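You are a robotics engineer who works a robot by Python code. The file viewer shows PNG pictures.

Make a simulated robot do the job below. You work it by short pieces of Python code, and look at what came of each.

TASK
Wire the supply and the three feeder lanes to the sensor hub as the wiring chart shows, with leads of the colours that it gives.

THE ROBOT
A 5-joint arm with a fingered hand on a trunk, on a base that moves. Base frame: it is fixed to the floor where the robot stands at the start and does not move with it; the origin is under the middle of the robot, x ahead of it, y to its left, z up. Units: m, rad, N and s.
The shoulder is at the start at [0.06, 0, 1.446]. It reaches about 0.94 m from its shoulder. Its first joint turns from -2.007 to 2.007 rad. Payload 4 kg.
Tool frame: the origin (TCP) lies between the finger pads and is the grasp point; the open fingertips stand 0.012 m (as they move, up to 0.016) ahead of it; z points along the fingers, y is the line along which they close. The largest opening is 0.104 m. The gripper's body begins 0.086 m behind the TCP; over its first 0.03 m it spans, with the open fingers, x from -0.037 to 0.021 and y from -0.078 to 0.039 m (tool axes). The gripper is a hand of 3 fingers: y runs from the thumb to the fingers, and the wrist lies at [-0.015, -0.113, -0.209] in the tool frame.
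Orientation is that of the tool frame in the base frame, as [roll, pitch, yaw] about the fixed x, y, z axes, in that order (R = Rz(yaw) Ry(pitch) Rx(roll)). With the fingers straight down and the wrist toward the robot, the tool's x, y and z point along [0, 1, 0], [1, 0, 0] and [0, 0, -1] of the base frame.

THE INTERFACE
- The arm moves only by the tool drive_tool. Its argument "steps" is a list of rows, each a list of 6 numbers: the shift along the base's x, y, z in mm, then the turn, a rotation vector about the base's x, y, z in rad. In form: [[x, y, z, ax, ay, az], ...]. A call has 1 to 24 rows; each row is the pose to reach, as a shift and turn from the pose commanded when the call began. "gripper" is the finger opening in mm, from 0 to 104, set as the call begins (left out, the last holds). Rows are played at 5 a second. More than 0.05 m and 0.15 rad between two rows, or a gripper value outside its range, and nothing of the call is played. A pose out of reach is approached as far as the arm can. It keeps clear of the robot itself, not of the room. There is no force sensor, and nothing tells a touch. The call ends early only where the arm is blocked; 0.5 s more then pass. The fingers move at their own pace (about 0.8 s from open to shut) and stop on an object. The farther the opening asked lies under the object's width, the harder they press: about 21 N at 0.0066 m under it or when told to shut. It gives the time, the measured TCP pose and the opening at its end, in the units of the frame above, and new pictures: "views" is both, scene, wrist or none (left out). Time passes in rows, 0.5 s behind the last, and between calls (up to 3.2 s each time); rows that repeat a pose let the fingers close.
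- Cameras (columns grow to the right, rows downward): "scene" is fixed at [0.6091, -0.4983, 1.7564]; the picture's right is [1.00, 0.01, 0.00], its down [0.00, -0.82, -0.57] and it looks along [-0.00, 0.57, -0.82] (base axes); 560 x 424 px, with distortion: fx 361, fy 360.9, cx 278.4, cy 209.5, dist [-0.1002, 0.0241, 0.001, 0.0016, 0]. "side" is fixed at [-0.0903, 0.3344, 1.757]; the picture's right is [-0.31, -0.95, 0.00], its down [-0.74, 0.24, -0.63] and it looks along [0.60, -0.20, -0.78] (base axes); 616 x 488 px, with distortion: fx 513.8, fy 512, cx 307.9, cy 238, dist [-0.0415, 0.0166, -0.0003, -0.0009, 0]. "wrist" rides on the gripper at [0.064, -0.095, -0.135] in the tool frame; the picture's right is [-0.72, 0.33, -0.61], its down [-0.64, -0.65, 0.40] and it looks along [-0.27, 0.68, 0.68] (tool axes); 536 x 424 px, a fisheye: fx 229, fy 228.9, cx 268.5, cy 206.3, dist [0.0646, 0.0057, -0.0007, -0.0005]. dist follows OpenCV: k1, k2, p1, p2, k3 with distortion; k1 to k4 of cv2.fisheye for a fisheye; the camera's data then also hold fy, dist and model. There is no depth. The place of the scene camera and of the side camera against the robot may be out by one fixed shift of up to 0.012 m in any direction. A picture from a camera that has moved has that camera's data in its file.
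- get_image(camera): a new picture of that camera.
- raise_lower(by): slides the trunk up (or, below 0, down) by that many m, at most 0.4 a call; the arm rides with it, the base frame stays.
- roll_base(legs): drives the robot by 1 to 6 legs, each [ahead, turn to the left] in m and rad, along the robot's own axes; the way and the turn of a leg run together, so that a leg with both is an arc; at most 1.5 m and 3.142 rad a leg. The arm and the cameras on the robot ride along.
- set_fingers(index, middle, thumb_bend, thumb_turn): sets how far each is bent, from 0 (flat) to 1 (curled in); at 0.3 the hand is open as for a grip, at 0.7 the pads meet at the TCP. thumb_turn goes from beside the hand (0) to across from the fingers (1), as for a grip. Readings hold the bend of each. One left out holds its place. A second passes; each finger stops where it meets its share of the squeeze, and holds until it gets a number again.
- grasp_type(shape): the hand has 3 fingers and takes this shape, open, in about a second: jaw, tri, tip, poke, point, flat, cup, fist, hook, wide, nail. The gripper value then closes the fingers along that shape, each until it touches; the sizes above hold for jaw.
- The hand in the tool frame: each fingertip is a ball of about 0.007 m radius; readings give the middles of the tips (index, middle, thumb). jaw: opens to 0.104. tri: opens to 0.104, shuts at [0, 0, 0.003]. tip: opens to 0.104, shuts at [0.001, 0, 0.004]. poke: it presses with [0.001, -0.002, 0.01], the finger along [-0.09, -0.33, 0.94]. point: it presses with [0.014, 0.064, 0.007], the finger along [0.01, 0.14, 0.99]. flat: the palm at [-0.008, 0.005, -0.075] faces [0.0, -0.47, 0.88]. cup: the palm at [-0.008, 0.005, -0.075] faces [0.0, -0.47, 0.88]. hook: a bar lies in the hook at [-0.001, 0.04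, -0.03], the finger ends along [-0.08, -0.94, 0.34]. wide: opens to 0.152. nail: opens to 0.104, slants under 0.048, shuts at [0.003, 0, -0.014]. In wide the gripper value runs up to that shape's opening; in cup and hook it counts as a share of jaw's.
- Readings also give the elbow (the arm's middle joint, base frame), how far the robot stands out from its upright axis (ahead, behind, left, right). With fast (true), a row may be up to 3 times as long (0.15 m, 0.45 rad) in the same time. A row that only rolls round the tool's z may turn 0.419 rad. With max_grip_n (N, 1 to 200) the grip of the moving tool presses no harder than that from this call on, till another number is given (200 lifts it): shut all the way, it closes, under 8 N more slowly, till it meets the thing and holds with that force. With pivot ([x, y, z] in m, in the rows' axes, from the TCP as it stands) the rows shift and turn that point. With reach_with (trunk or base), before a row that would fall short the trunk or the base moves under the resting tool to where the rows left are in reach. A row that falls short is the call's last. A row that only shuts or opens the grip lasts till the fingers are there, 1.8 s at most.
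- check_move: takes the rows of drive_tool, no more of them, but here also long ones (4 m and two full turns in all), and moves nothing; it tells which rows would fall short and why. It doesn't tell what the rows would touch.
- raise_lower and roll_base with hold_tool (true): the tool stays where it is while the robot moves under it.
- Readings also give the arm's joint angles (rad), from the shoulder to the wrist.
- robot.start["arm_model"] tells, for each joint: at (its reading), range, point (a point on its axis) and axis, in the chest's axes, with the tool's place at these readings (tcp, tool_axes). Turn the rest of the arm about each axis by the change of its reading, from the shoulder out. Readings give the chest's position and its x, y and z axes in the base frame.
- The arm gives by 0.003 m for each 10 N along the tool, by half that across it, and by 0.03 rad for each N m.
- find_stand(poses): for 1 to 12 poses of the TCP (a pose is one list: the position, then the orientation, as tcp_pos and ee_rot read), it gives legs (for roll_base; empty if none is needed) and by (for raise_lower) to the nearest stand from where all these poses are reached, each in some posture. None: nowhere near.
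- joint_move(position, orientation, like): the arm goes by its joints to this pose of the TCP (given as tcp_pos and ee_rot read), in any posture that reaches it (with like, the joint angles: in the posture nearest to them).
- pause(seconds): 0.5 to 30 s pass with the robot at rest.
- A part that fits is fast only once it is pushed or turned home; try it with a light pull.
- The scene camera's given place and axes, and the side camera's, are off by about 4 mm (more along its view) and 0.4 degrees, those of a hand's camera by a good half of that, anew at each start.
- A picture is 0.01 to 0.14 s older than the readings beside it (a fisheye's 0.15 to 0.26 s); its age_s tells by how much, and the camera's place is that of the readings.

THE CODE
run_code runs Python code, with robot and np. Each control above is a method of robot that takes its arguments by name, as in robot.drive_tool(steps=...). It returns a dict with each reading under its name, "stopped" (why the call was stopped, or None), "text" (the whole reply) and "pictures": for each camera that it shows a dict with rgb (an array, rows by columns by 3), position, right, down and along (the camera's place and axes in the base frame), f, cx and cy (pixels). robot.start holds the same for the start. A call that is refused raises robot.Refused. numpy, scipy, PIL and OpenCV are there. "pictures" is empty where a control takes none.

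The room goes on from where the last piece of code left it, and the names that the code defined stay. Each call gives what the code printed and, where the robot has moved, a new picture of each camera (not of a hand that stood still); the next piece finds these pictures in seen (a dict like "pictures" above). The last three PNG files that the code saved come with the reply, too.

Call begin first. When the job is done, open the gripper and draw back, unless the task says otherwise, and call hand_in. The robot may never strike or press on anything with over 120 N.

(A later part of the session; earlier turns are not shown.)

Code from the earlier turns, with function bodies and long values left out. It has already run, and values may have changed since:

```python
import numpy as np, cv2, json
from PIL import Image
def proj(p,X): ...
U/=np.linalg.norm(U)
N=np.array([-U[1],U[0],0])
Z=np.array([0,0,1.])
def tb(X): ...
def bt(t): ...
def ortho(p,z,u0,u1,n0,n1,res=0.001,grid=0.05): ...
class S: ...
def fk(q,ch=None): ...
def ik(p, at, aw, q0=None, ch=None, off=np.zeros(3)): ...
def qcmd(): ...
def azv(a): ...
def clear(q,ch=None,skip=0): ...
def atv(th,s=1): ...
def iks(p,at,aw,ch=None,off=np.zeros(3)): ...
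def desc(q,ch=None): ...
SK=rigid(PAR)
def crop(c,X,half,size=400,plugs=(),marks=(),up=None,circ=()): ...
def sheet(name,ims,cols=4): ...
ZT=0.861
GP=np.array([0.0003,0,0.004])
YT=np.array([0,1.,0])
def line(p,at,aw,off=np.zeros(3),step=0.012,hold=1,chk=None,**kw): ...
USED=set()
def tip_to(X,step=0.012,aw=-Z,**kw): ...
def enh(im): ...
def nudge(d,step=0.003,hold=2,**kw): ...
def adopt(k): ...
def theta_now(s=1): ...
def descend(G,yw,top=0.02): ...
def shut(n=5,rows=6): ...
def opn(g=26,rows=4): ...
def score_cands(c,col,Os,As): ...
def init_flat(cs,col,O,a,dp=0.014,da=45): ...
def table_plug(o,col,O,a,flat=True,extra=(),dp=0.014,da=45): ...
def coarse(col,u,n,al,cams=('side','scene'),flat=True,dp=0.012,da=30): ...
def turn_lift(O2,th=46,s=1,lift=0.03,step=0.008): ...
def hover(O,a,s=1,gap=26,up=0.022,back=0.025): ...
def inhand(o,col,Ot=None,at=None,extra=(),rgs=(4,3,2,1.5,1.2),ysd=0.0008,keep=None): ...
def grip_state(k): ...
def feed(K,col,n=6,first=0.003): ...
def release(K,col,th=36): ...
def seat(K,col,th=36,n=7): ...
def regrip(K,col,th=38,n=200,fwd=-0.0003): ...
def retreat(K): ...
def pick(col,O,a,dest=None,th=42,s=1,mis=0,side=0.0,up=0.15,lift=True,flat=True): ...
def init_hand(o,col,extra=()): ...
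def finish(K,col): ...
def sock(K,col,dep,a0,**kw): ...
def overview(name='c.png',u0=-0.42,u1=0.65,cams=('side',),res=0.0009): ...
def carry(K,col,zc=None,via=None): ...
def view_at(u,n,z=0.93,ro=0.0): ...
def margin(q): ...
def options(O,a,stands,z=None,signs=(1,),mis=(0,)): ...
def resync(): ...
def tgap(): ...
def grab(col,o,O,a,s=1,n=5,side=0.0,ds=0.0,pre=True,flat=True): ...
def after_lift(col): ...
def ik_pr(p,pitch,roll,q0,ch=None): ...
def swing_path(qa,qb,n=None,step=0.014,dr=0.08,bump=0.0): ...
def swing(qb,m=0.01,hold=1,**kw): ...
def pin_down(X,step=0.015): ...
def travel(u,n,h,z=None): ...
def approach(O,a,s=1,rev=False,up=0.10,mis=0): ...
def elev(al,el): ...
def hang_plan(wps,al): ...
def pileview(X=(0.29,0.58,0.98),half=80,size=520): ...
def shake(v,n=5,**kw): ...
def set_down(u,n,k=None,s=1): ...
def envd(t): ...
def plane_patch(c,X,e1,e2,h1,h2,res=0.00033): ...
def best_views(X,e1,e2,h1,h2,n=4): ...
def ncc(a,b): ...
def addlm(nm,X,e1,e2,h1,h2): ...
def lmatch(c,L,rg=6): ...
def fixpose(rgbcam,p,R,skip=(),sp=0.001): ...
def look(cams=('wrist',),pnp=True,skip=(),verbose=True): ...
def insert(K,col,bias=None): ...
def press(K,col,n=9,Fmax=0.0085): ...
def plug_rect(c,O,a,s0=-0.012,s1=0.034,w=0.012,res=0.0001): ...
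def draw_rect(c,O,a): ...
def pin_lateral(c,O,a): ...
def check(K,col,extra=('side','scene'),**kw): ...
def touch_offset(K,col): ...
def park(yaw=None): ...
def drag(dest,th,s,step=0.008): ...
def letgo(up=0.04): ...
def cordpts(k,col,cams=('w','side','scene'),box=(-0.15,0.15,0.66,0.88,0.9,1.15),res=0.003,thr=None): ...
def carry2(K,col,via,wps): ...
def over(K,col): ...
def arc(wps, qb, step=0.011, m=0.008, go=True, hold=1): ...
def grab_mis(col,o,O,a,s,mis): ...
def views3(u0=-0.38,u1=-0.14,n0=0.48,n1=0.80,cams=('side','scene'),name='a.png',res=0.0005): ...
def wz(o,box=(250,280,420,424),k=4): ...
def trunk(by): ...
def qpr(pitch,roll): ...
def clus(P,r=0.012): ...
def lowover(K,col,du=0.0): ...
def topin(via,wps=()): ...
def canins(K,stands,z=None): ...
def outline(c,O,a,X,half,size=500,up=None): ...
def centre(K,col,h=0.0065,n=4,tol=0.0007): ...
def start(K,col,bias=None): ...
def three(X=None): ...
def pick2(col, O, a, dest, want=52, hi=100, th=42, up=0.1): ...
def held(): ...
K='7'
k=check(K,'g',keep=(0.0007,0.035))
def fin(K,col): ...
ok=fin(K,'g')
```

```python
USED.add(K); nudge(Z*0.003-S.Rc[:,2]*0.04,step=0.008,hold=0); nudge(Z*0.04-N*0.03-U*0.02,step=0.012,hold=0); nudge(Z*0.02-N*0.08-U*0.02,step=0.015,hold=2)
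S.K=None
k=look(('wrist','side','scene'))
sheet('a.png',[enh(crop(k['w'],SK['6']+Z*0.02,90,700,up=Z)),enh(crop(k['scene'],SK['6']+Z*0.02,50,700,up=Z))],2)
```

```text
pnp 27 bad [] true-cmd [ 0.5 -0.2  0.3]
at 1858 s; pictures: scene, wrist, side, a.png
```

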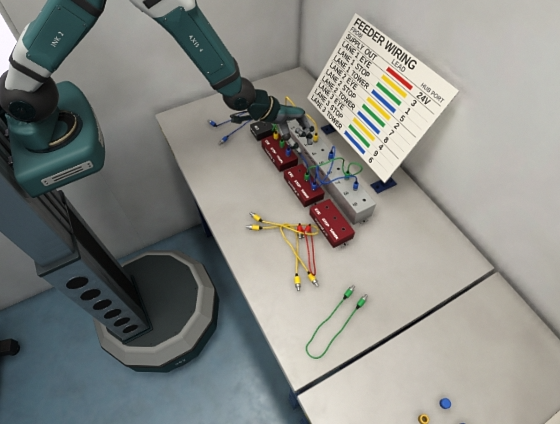

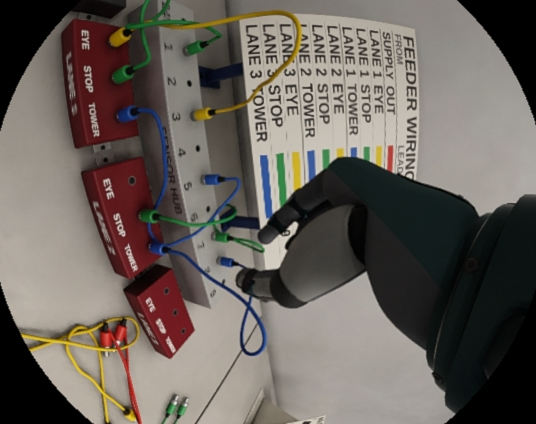

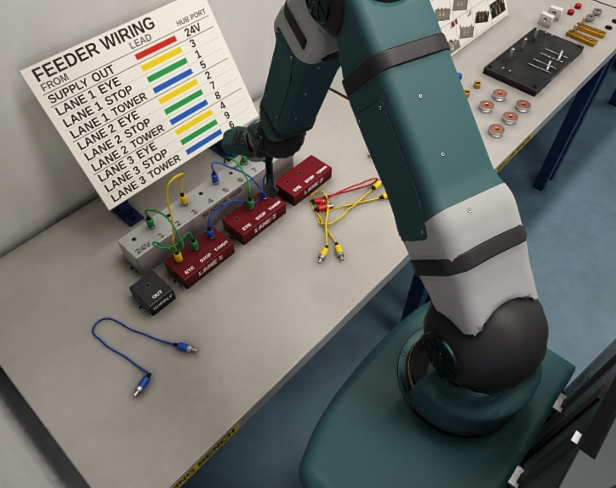

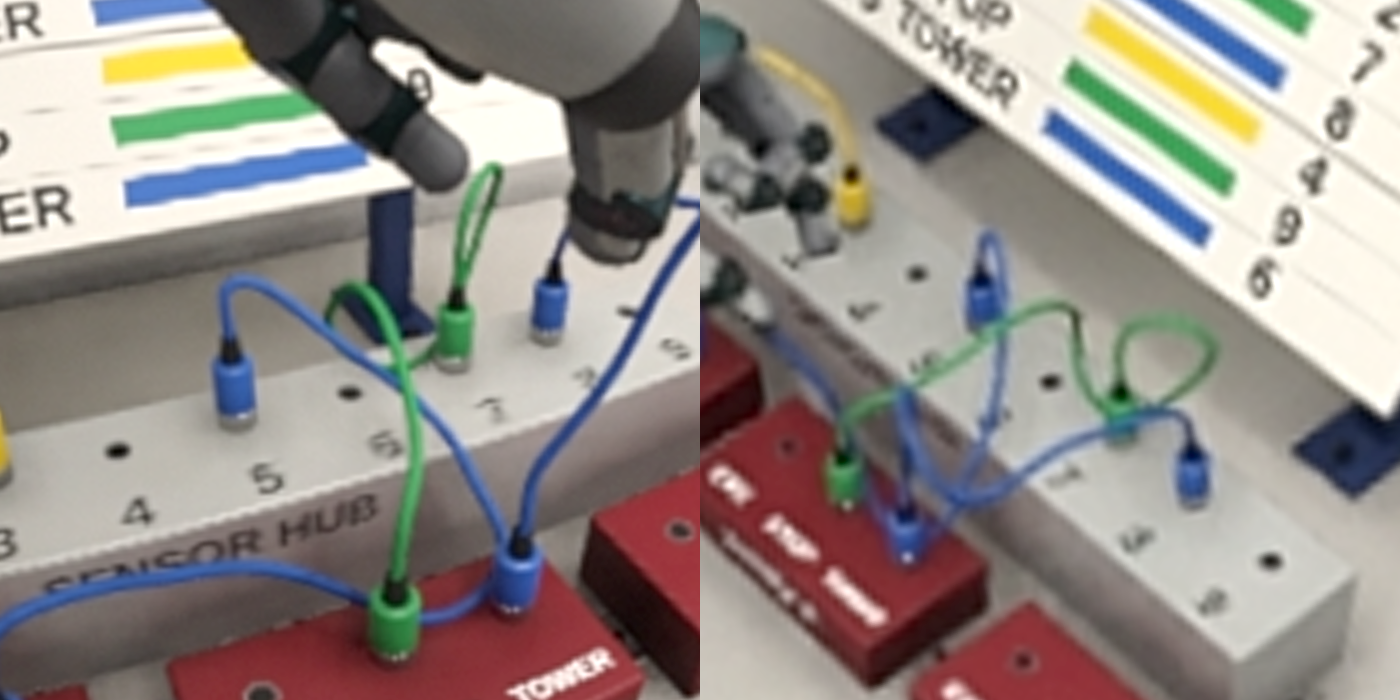

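```python
nudge(-N*0.08+Z*0.02,step=0.02,hold=0)
travel(0.19,0.065,90)
ims=[]
for (u,n,z,th) in [(0.30,0.635,0.925,50),(0.37,0.63,0.93,45),(0.23,0.625,0.92,50)]:
    sols=[q for q in iks(bt([u,n,z]),atv(th),-Z) if q[3]<0.5]
    q=min(sols,key=lambda q:np.abs(q-qcmd()).sum()); print(desc(q), np.round(tb(fk(q)[0]+fk(q)[1]@np.array([0.064,-0.095,-0.135])),3))
    swing(q,step=0.02,dr=0.1,m=0.012,hold=2); o=look(verbose=False)
    ims.append(ortho(o['w'],ZT+0.008,0.22,0.36,0.52,0.67,0.00022,grid=0))
sheet('a.png',[enh(i) for i in ims],3)
```

```text
base (0.0692, 'bench2', 0) [[0.0, -1.569], [0.227, 0.0], [0.0, 1.542]]
stand [ 0.192  0.065 90.723] None (array([-0.6,  1.6, -1.9]), array([-0.003, -0.002,  0.005]))
resync [-0.7  1.9 -1.3] [-0.4 -2.4  5.3]
q=[ 0.17  1.14  2.08 -1.11 -1.1 ] psi=81 zaz=36 yaz=126 clr=(0.0286, 'lanes', 2) [0.239 0.473 0.963]
q=[ 0.31  1.09  2.05 -0.96 -1.03] psi=73 zaz=26 yaz=116 clr=(0.0346, 'lanes', 2) [0.285 0.483 0.98 ]
q=[ 0.04  1.15  2.13 -1.17 -1.1 ] psi=88 zaz=44 yaz=134 clr=(0.0298, 'lanes', 2) [0.192 0.456 0.958]
at 1880 s; pictures: scene, wrist, side, a.png
```

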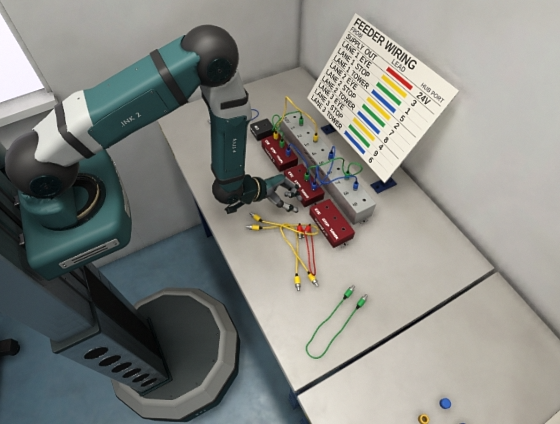

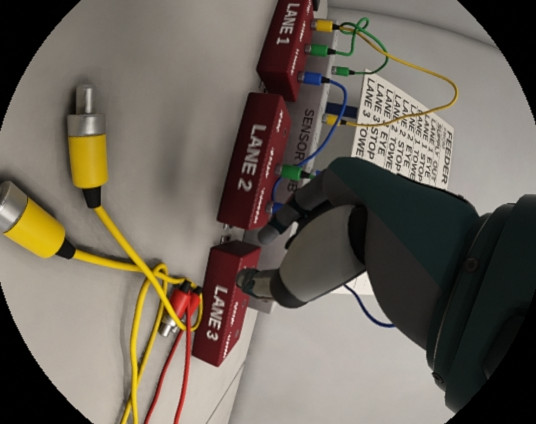

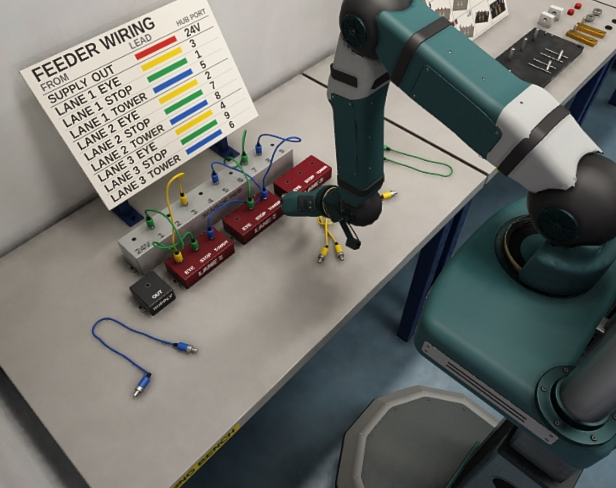

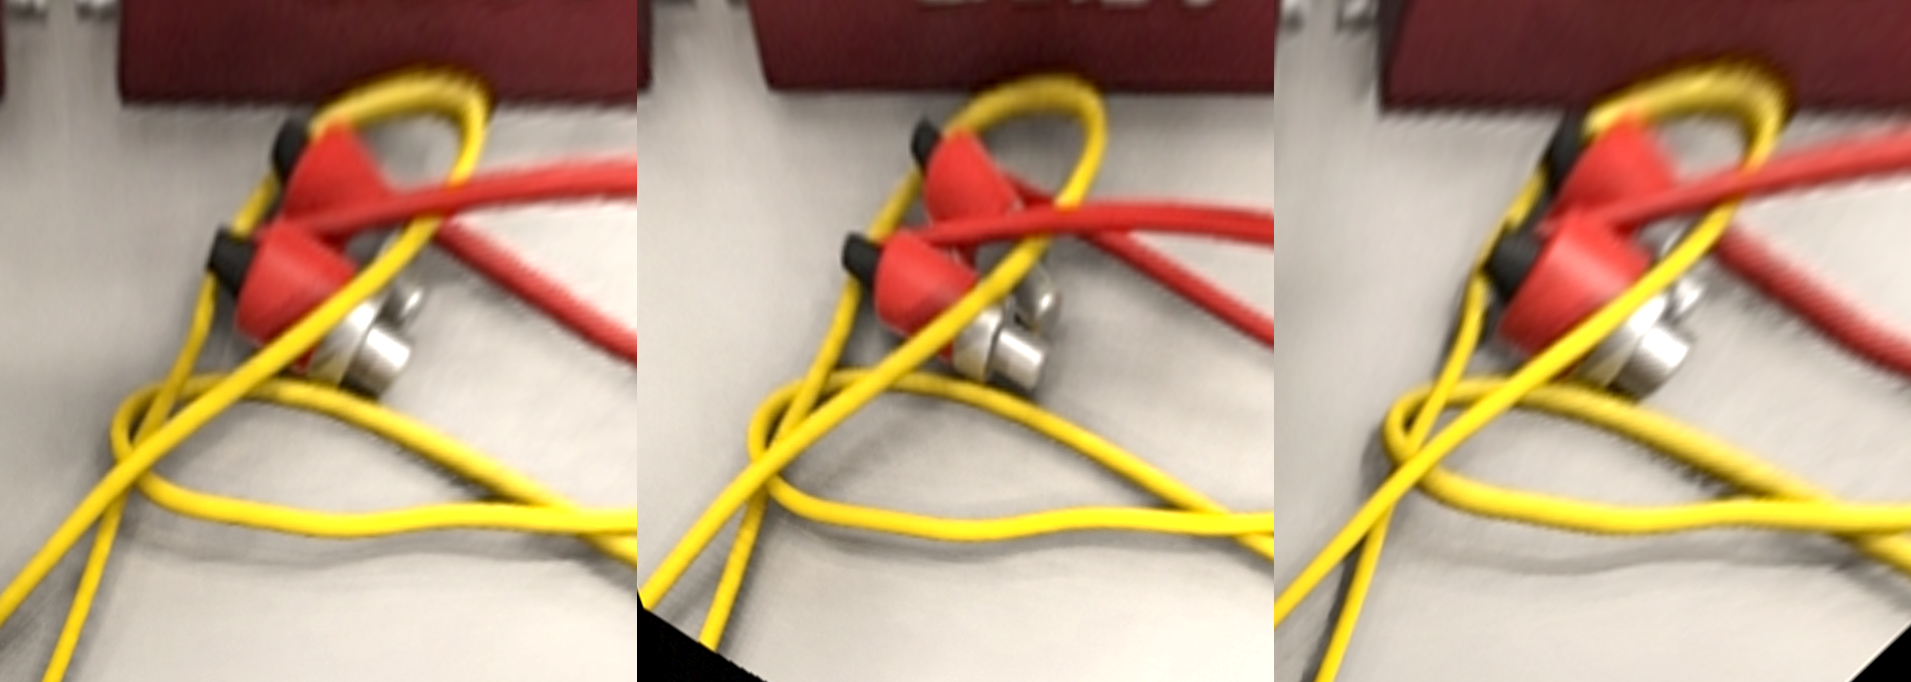

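```python
V=[]
for (u,n,z,th,ro) in [(0.36,0.64,0.94,40,None),(0.43,0.64,0.94,35,None),(0.40,0.60,0.94,0,0.0),(0.30,0.62,0.94,0,-0.6)]:
    sols=[q for q in iks(bt([u,n,z]),atv(th),-Z) if q[3]<0.5] if th else [ik_pr(bt([u,n,z]),2.5,ro,qcmd())[0]]
    q=min(sols,key=lambda q:np.abs(q-qcmd()).sum())
    swing(q,step=0.02,dr=0.1,m=0.012,hold=2); o=look(verbose=False); V.append(o['w'])
park(-0.3); overview()
kk={'a':V[0],'b':V[1],'c':V[2],'side':S.side}
def carve(cs,col,box,res=0.0015,need=None):
    us,ns,zs=[np.arange(box[2*i],box[2*i+1],res) for i in range(3)]
    P=np.stack(np.meshgrid(us,ns,zs,indexing='ij'),-1).reshape(-1,3); X=bt(P); cnt=np.zeros(len(P))
    for c in cs:
        hsv=cv2.cvtColor(c['rgb'],cv2.COLOR_RGB2HSV); h,s_,v=[hsv[...,i].astype(int) for i in range(3)]
        m={'y':(h>15)&(h<35)&(s_>110),'g':(h>50)&(h<80)&(s_>70),'b':(h>105)&(h<125)&(s_>80),'r':((h<8)|(h>172))&(s_>110)&(v>130)}[col]
        uv=np.round(proj(c,X)).astype(int); ins=(uv[:,0]>=0)&(uv[:,1]>=0)&(uv[:,0]<m.shape[1])&(uv[:,1]<m.shape[0])
        cnt[ins]+=m[uv[ins,1],uv[ins,0]]
    return P[cnt>=(need or len(cs)-1)]
P=carve(V+[S.side,S.scene],'r',(0.30,0.47,0.54,0.65,0.861,0.93),need=4)
for u in np.arange(0.31,0.47,0.015):
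    Q=P[np.abs(P[:,0]-u)<0.002]; print('%.3f'%u,[(c[0][1:],c[1]) for c in clus(Q,0.005) if c[1]>3])
sheet('a.png',[ortho(c,ZT+0.008,0.24,0.49,0.50,0.67,0.0004) for c in V],2)
```

```text
0.310 [([0.602, 0.887], 20), ([0.606, 0.881], 9), ([0.595, 0.899], 5)]
0.325 [([0.598, 0.891], 26), ([0.602, 0.883], 28), ([0.607, 0.877], 6), ([0.62, 0.868], 14)]
0.340 [([0.589, 0.897], 21), ([0.594, 0.89], 29), ([0.599, 0.883], 32), ([0.606, 0.876], 13), ([0.611, 0.868], 14), ([0.615, 0.863], 16)]
0.355 [([0.584, 0.897], 21), ([0.589, 0.891], 30), ([0.593, 0.884], 14), ([0.597, 0.877], 14), ([0.601, 0.877], 14), ([0.603, 0.87], 34), ([0.608, 0.864], 19)]
0.370 [([0.571, 0.905], 10), ([0.577, 0.898], 30), ([0.583, 0.891], 27), ([0.59, 0.884], 17), ([0.596, 0.869], 14), ([0.595, 0.879], 5), ([0.6, 0.863], 12)]
0.385 [([0.562, 0.909], 10), ([0.569, 0.902], 26), ([0.574, 0.895], 31), ([0.576, 0.88], 5), ([0.58, 0.888], 21), ([0.587, 0.871], 14), ([0.586, 0.881], 15), ([0.591, 0.865], 16)]
0.400 [([0.558, 0.908], 21), ([0.564, 0.901], 33), ([0.57, 0.894], 25), ([0.576, 0.886], 20), ([0.581, 0.867], 17), ([0.58, 0.88], 10), ([0.585, 0.863], 16)]
0.415 [([0.556, 0.903], 26), ([0.561, 0.897], 17), ([0.572, 0.87], 13), ([0.577, 0.864], 21)]
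0.430 []
0.445 []
0.460 []
at 1892 s; pictures: scene, wrist, side, c.png, a.png
```

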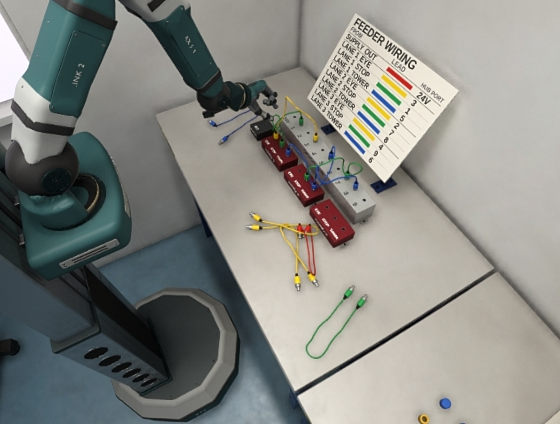

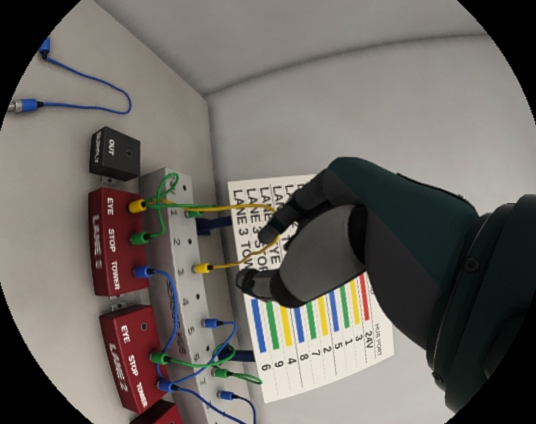

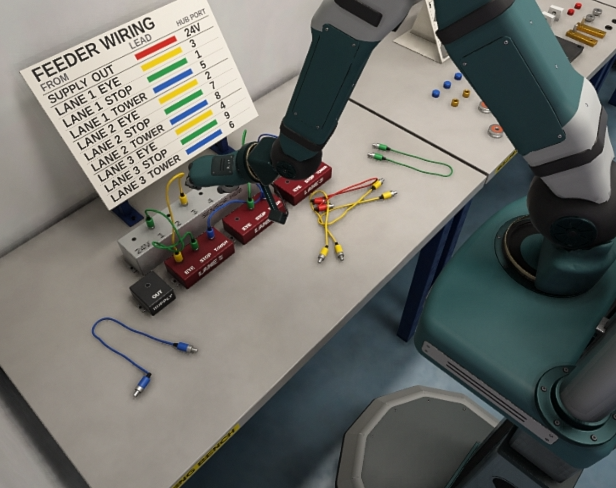

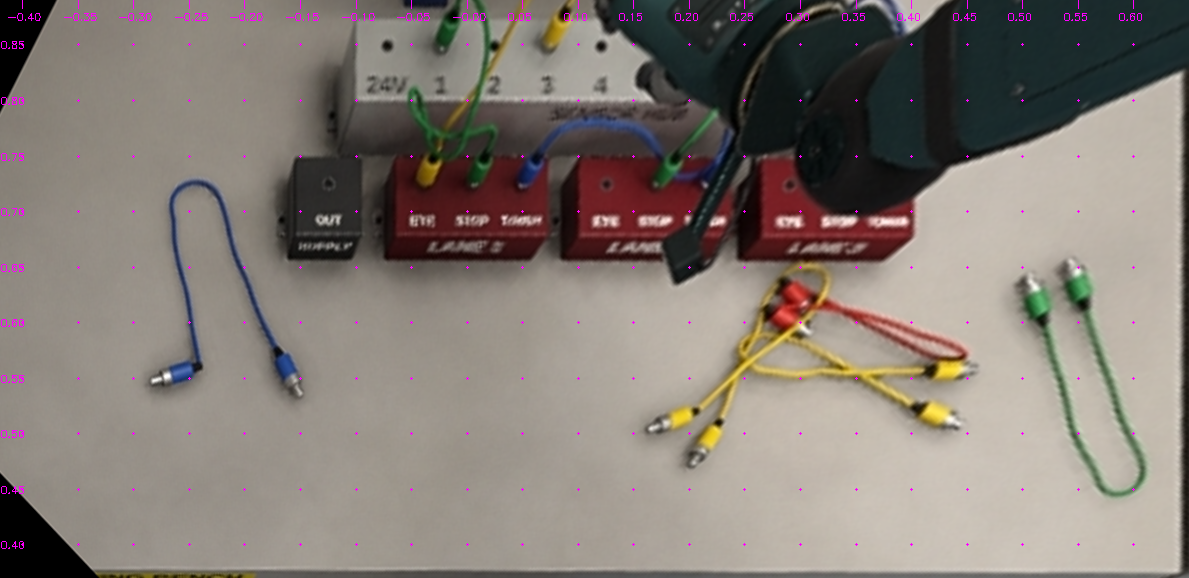

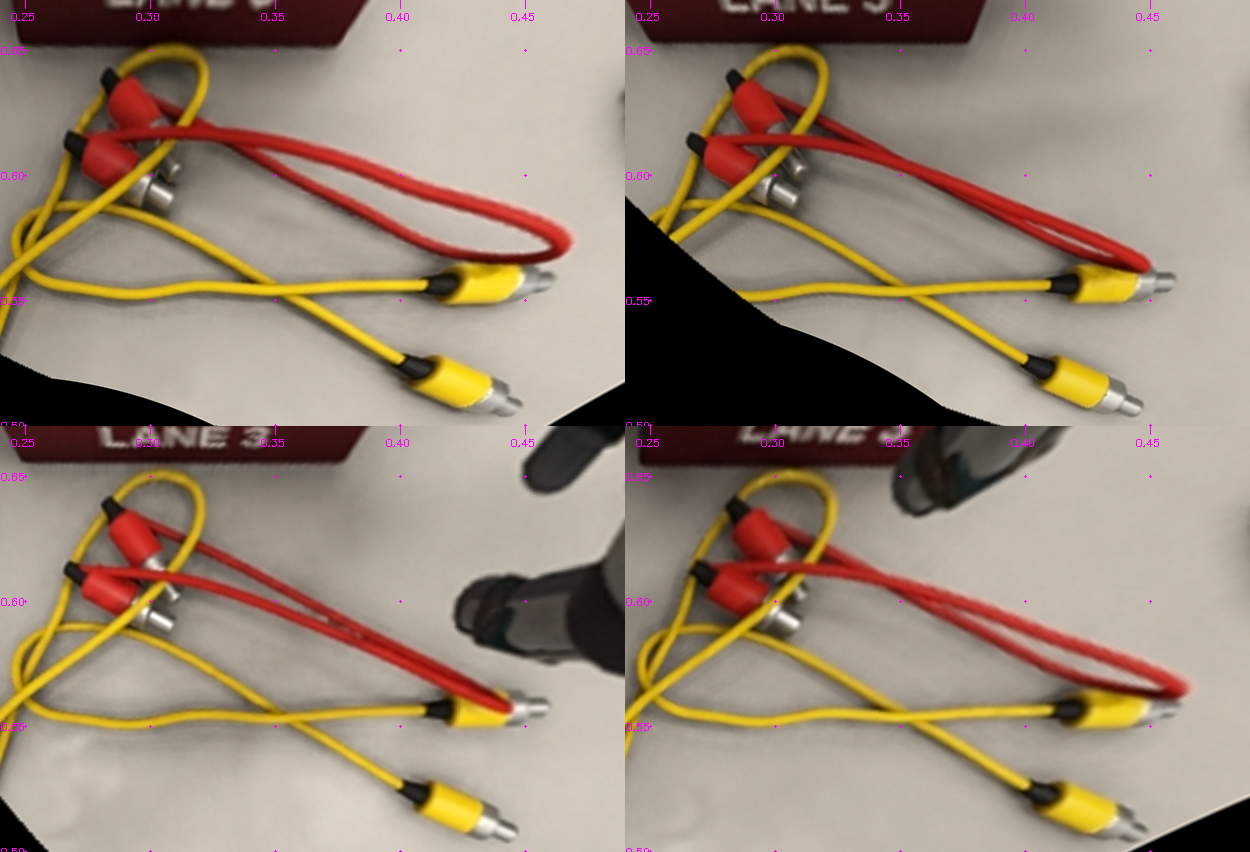

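```python
C=bt([0.336,0.595,0.881]); ywc=azv(70)
qs_=[q for q in iks(C,YT,ywc,None,GP) if q[3]<0.5]; q=min(qs_,key=lambda q:abs(q[4])); print(desc(q))
qm,e=ik(C+Z*0.05,YT,ywc,q,None,GP)
qa,_=ik_pr(bt([0.25,0.54,1.0]),qm[1:4].sum(),qm[4],qcmd()); swing(qa,step=0.025,dr=0.11,m=0.02,hold=0)
swing(qm,step=0.02,dr=0.1,m=0.02); o=look(); e=o['p']-S.pc
line(C-e,YT,ywc,GP,0.006,hold=2); k=look(('wrist','side','scene'))
sheet('a.png',[enh(crop(k['w'],C,45,500,marks=[C,C+Z*0.009])),enh(crop(k['side'],C,25,500,marks=[C])),enh(crop(k['scene'],C,20,500,marks=[C]))],3)
```

```text
q=[ 0.34  1.08  2.   -0.58  0.02] psi=71 zaz=160 yaz=70 clr=(0.0272, 'lanes', 2)
pnp 17 bad [] true-cmd [ 0.3 -0.5 -1.5]
pnp 13 bad [] true-cmd [ 0.8 -0.4 -0.8]
at 1901 s; pictures: scene, wrist, side, a.png
```

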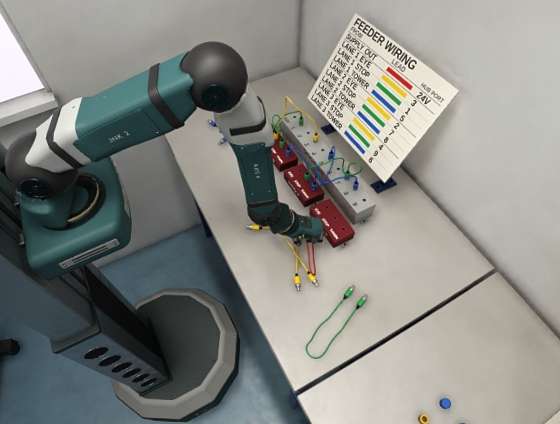

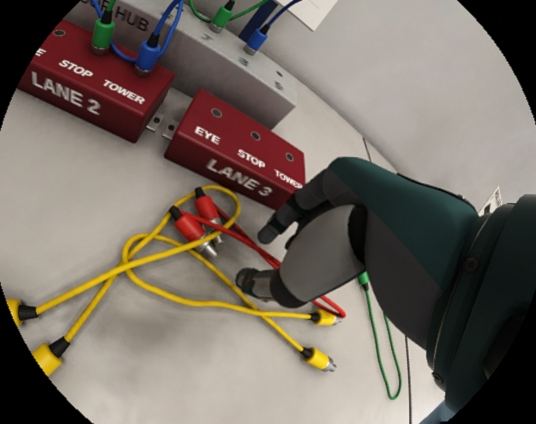

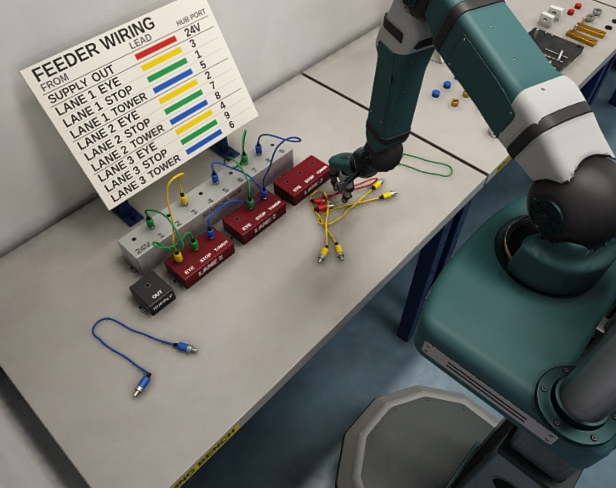

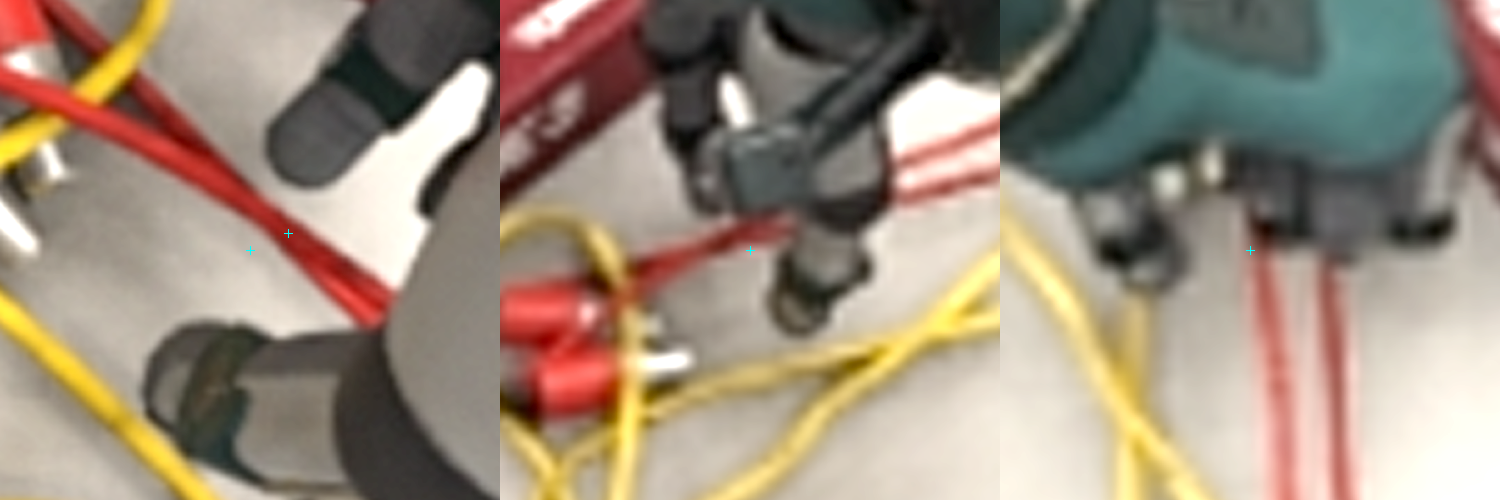

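```python
shut(4,9); print(tgap()); ims=[]
def wv(X,h=70,sz=420):
    k=look(('wrist','side','scene'),verbose=False); return [enh(crop(k['w'],bt(X),h,sz)),enh(crop(k['side'],bt(X),h*0.55,sz,up=Z)),enh(crop(k['scene'],bt(X),h*0.45,sz,up=Z))]
line(bt([0.32,0.595,0.905]),YT,ywc,GP,0.005,hold=2); ims+=wv((0.305,0.605,0.89))
line(bt([0.295,0.595,0.935]),YT,ywc,GP,0.005,hold=2); ims+=wv((0.295,0.605,0.90))
sheet('a.png',ims,3)
```

```text
shut gap 0.0001
-0.0055
at 1909 s; pictures: scene, wrist, side, a.png
```

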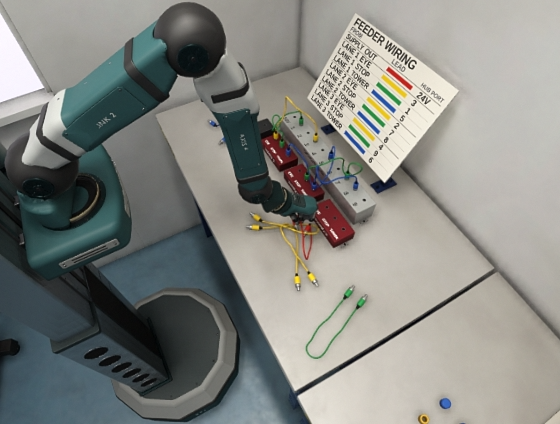

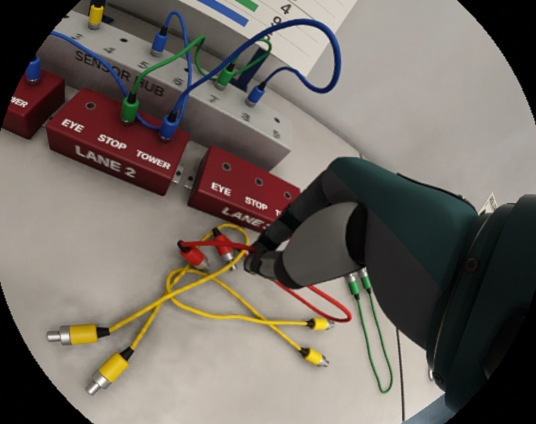

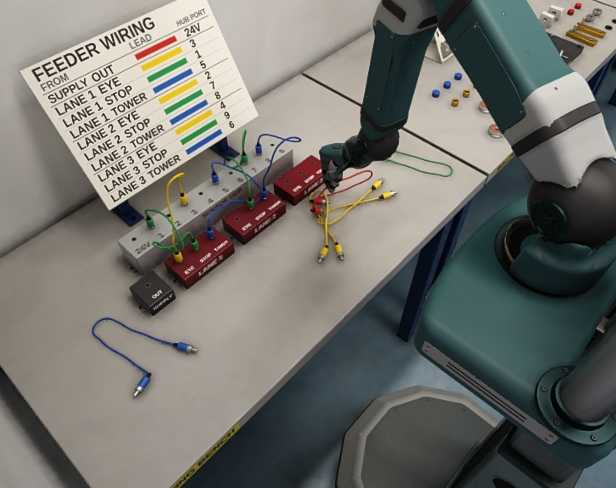

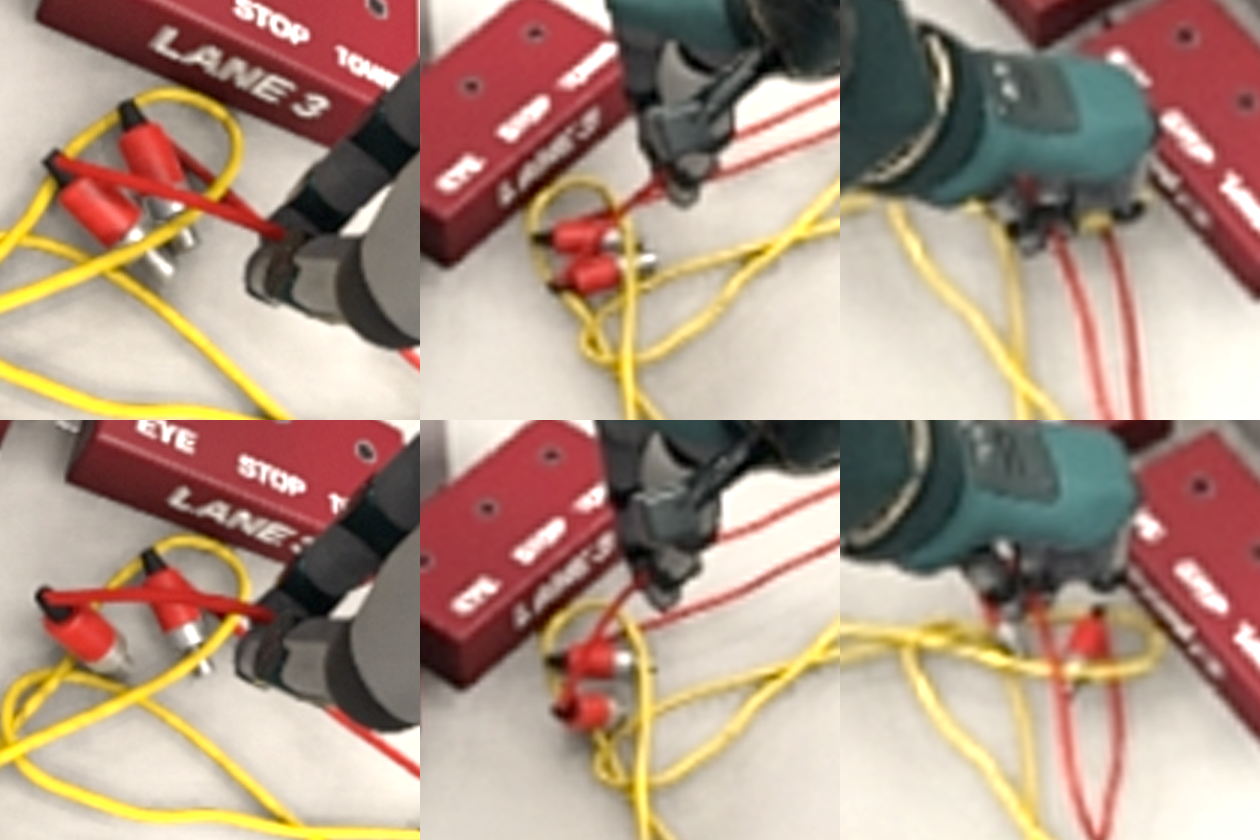

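```python
ims=[]
line(bt([0.295,0.59,0.965]),YT,ywc,GP,0.005,hold=3); ims+=wv((0.285,0.60,0.91))
line(bt([0.305,0.59,0.99]),YT,ywc,GP,0.005,hold=3); ims+=wv((0.295,0.60,0.92))
sheet('a.png',ims,3)
```

```text
at 1914 s; pictures: scene, wrist, side, a.png
```

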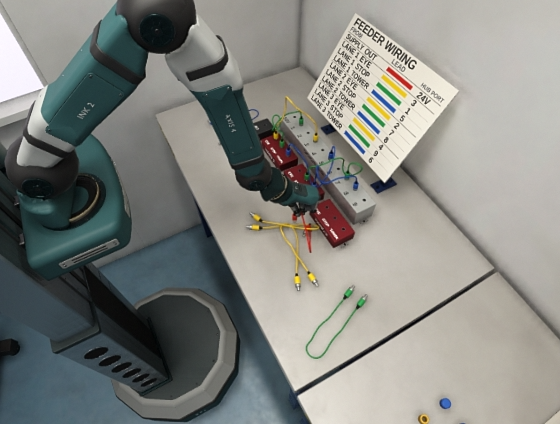

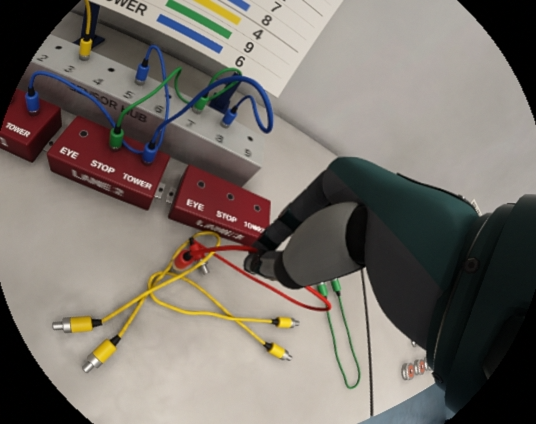

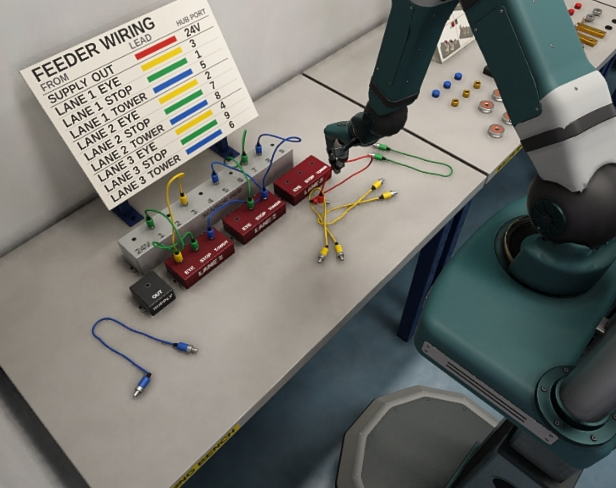

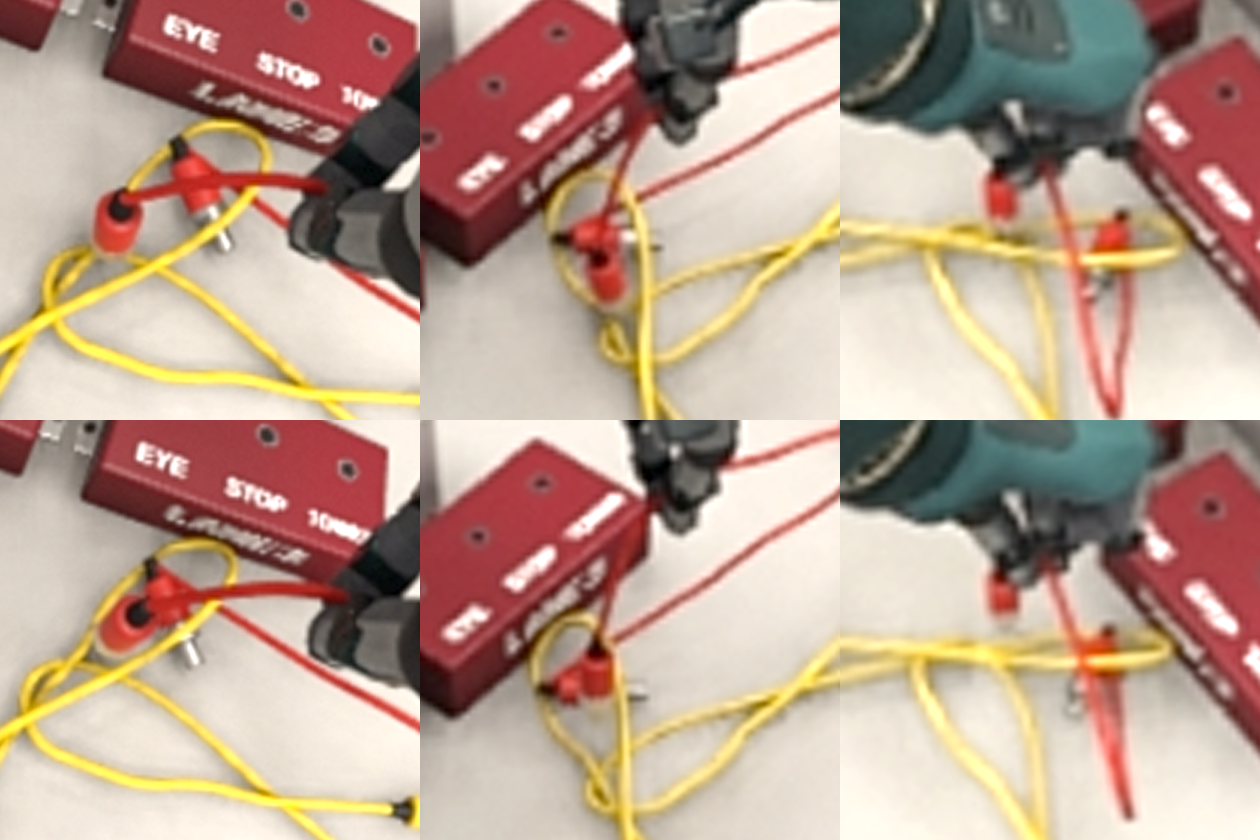

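```python
ims=[]
def vline(X,step=0.008,hold=2):
    q=qcmd(); qb,e=ik_pr(bt(X),q[1:4].sum(),q[4],q); swing(qb,step=step,hold=hold,m=0.005)
vline((0.435,0.615,0.995),0.008,4); ims+=wv((0.41,0.61,0.92))
vline((0.44,0.62,0.955),0.005,2); vline((0.465,0.62,0.925),0.005,2); ims+=wv((0.42,0.61,0.89))
sheet('a.png',ims,3)
```

```text
at 1924 s; pictures: scene, wrist, side, a.png
```

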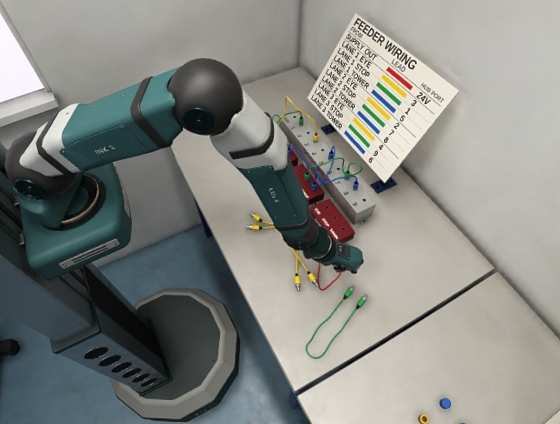

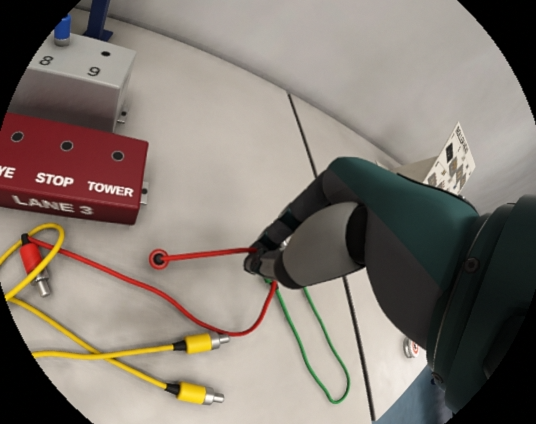

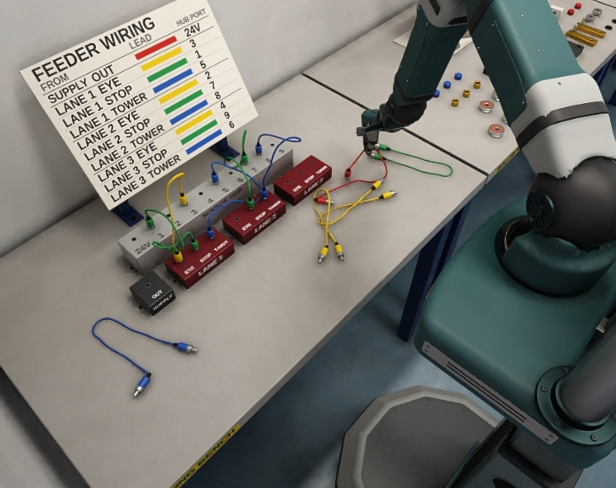

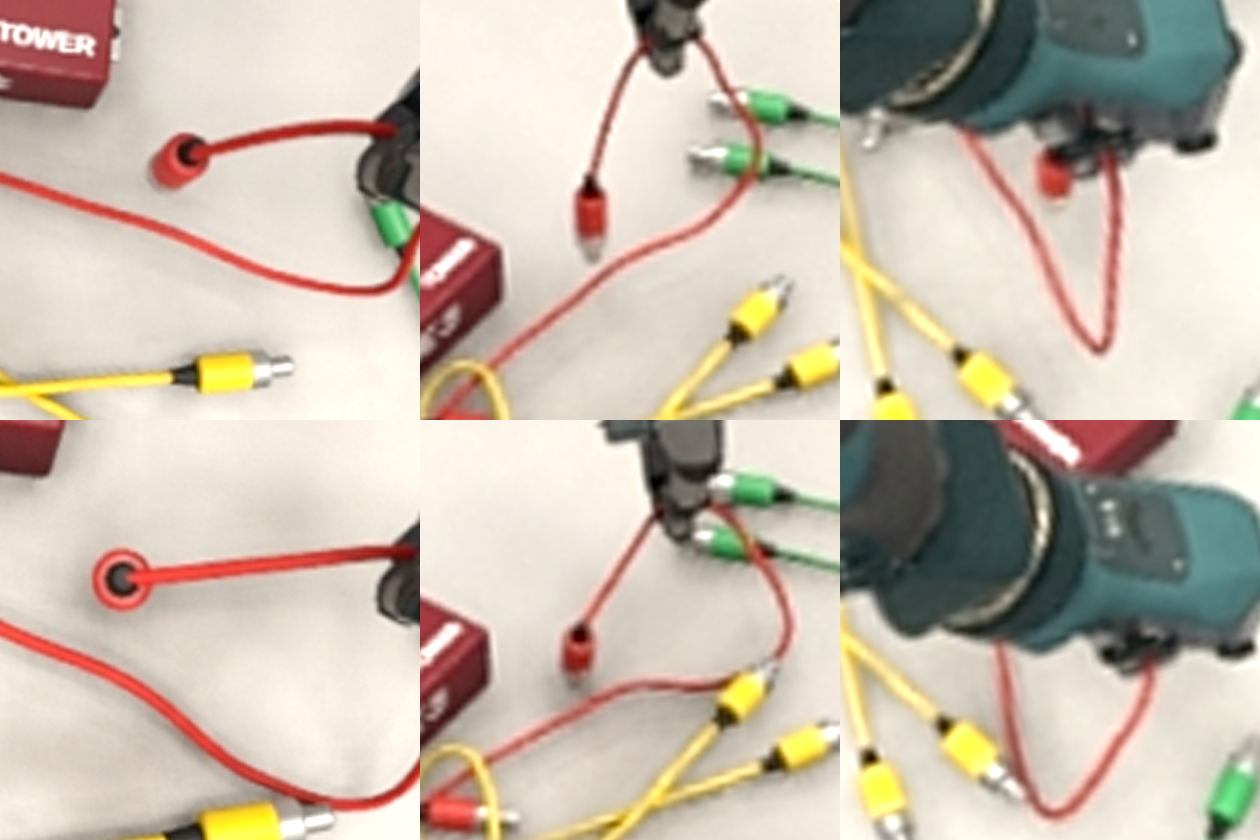

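```python
vline((0.485,0.635,0.905),0.004,2); vline((0.487,0.64,0.886),0.004,2); ims=wv((0.43,0.61,0.875))
opn(24); vline((0.485,0.638,0.95),0.008,2)
q=qcmd(); qb,e=ik_pr(bt([0.36,0.60,0.96]),2.5,0.0,q); swing(qb,step=0.015); o=look()
Image.fromarray(ortho(o['w'],ZT+0.005,0.16,0.58,0.47,0.70,0.0004)).save('b.png'); sheet('a.png',ims,3)
park(-0.3); overview()
```

```text
pnp 16 bad [] true-cmd [ 1.6 -0.6 -1. ]
at 1939 s; pictures: scene, wrist, side, b.png, a.png, c.png
```

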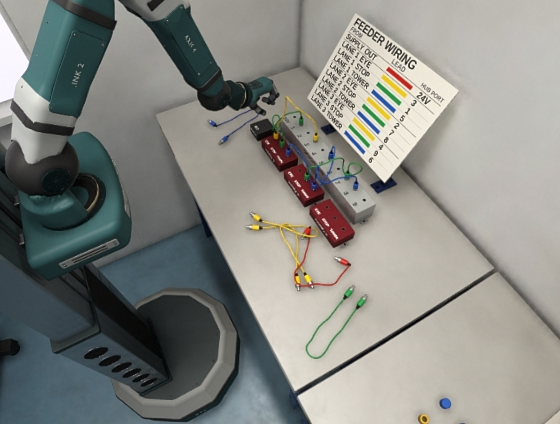

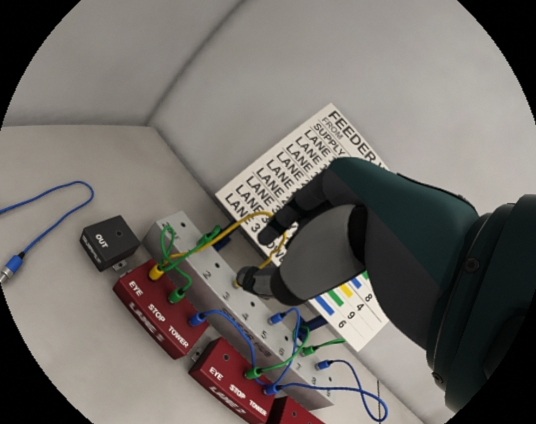

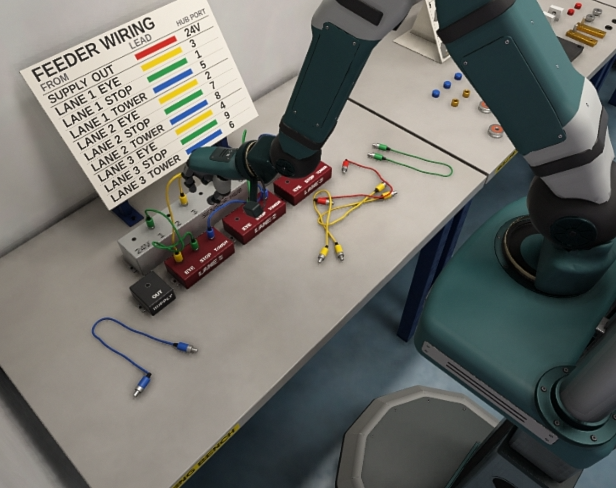

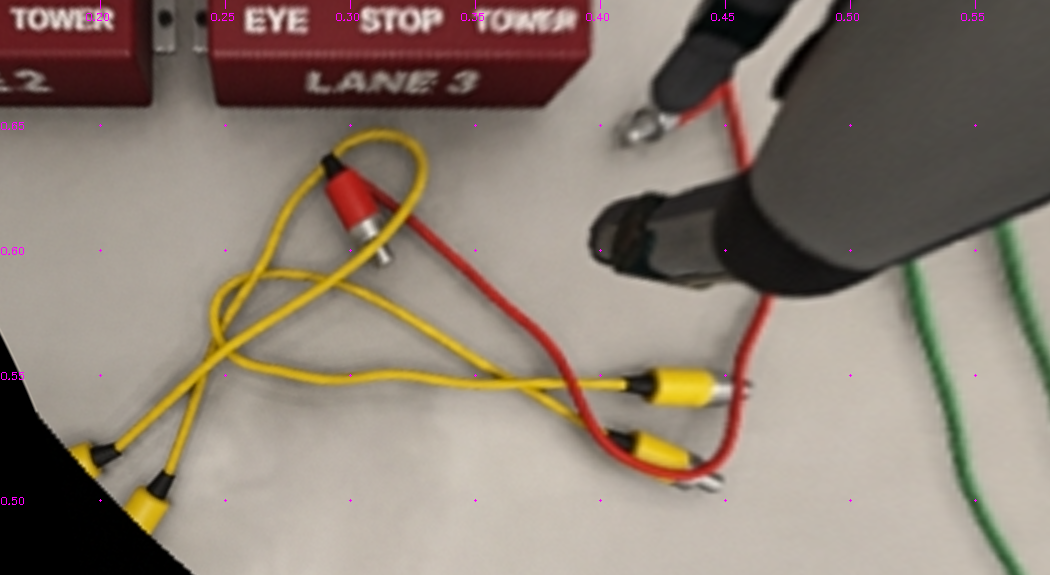

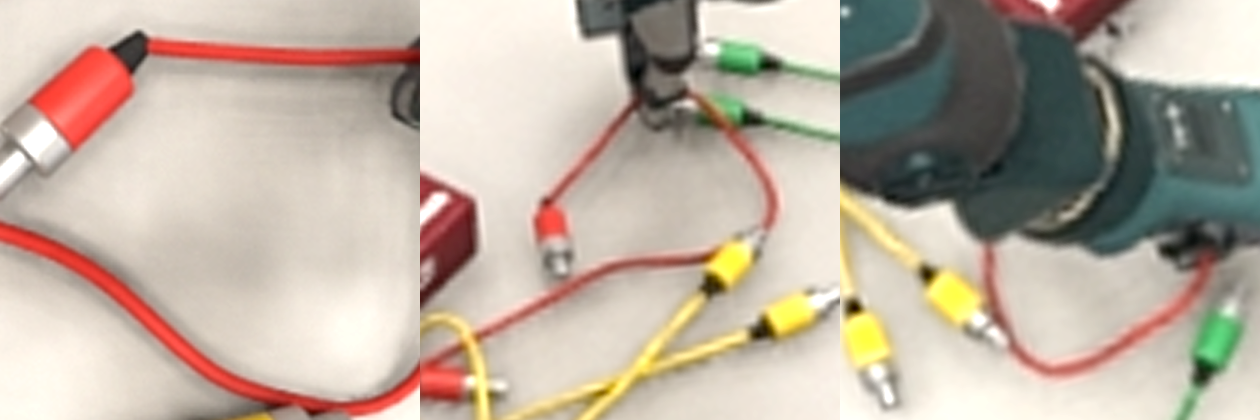

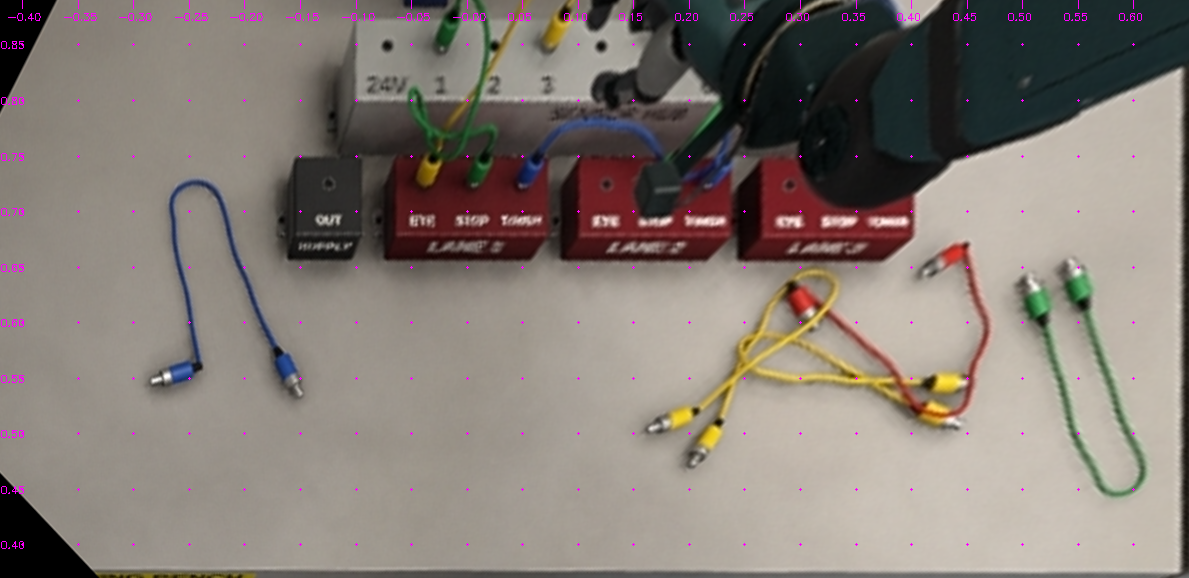

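```python
O,a=coarse('y',0.192,0.515,197)
ok=pick('y',O,a,lift=False,up=0.06); print(ok,tgap())
if ok:
    turn_lift(bt([0.19,0.525,0]),62,1,lift=0.025); held(); after_lift('y'); sheet('b.png',S.ims,5); print(desc(qcmd()))
```

```text
coarse [0.1883 0.5141 0.8681] az 199 a_z -0.00 score 10.7 {'rms': 0.33, 'n': [77, 70], 'sd': array([0.22, 0.18, 0.24])}
  sol 104 q=[ 0.    1.13  2.27 -0.94 -0.4 ] psi=91 zaz=19 yaz=109 clr=(0.0184, 'table', 2)
pnp 8 bad [] true-cmd [ 1.  -0.8  0.4]
plug [0.1884 0.5137 0.8683] az 201.6 a_z -0.001 score 10.2 {'rms': 0.3, 'n': [74], 'sd': array([0.13, 0.08, 0.1 ])}
plug [0.1895 0.5137 0.8683] az 199.6 a_z 0.000 score 7.8 {'rms': 0.2, 'n': [41], 'sd': array([0.18, 0.12, 0.1 ])}
   off along 0.2 side -0.5 yaw -2
shut gap 0.0092
True 0.010300000000000002
lifted gap 0.0073 theta 62
pnp 25 bad [] true-cmd [ 1.7  0.3 -0.7]
inhand O [-0.6 -0.   4.8] th 65.1 ay -4.5 tip [24.2 -2.2 16.3] fwd 1.3 gap 0.0073 {'rms': 0.32, 'n': [46, 47, 0], 'sd': array([0.33, 0.09, 0.52])}
q=[ 0.1   1.16  2.33 -1.13  0.72] psi=85 zaz=143 yaz=53 clr=(0.042, 'table', 2)
at 1959 s; pictures: scene, wrist, side, a.png, b.png
```

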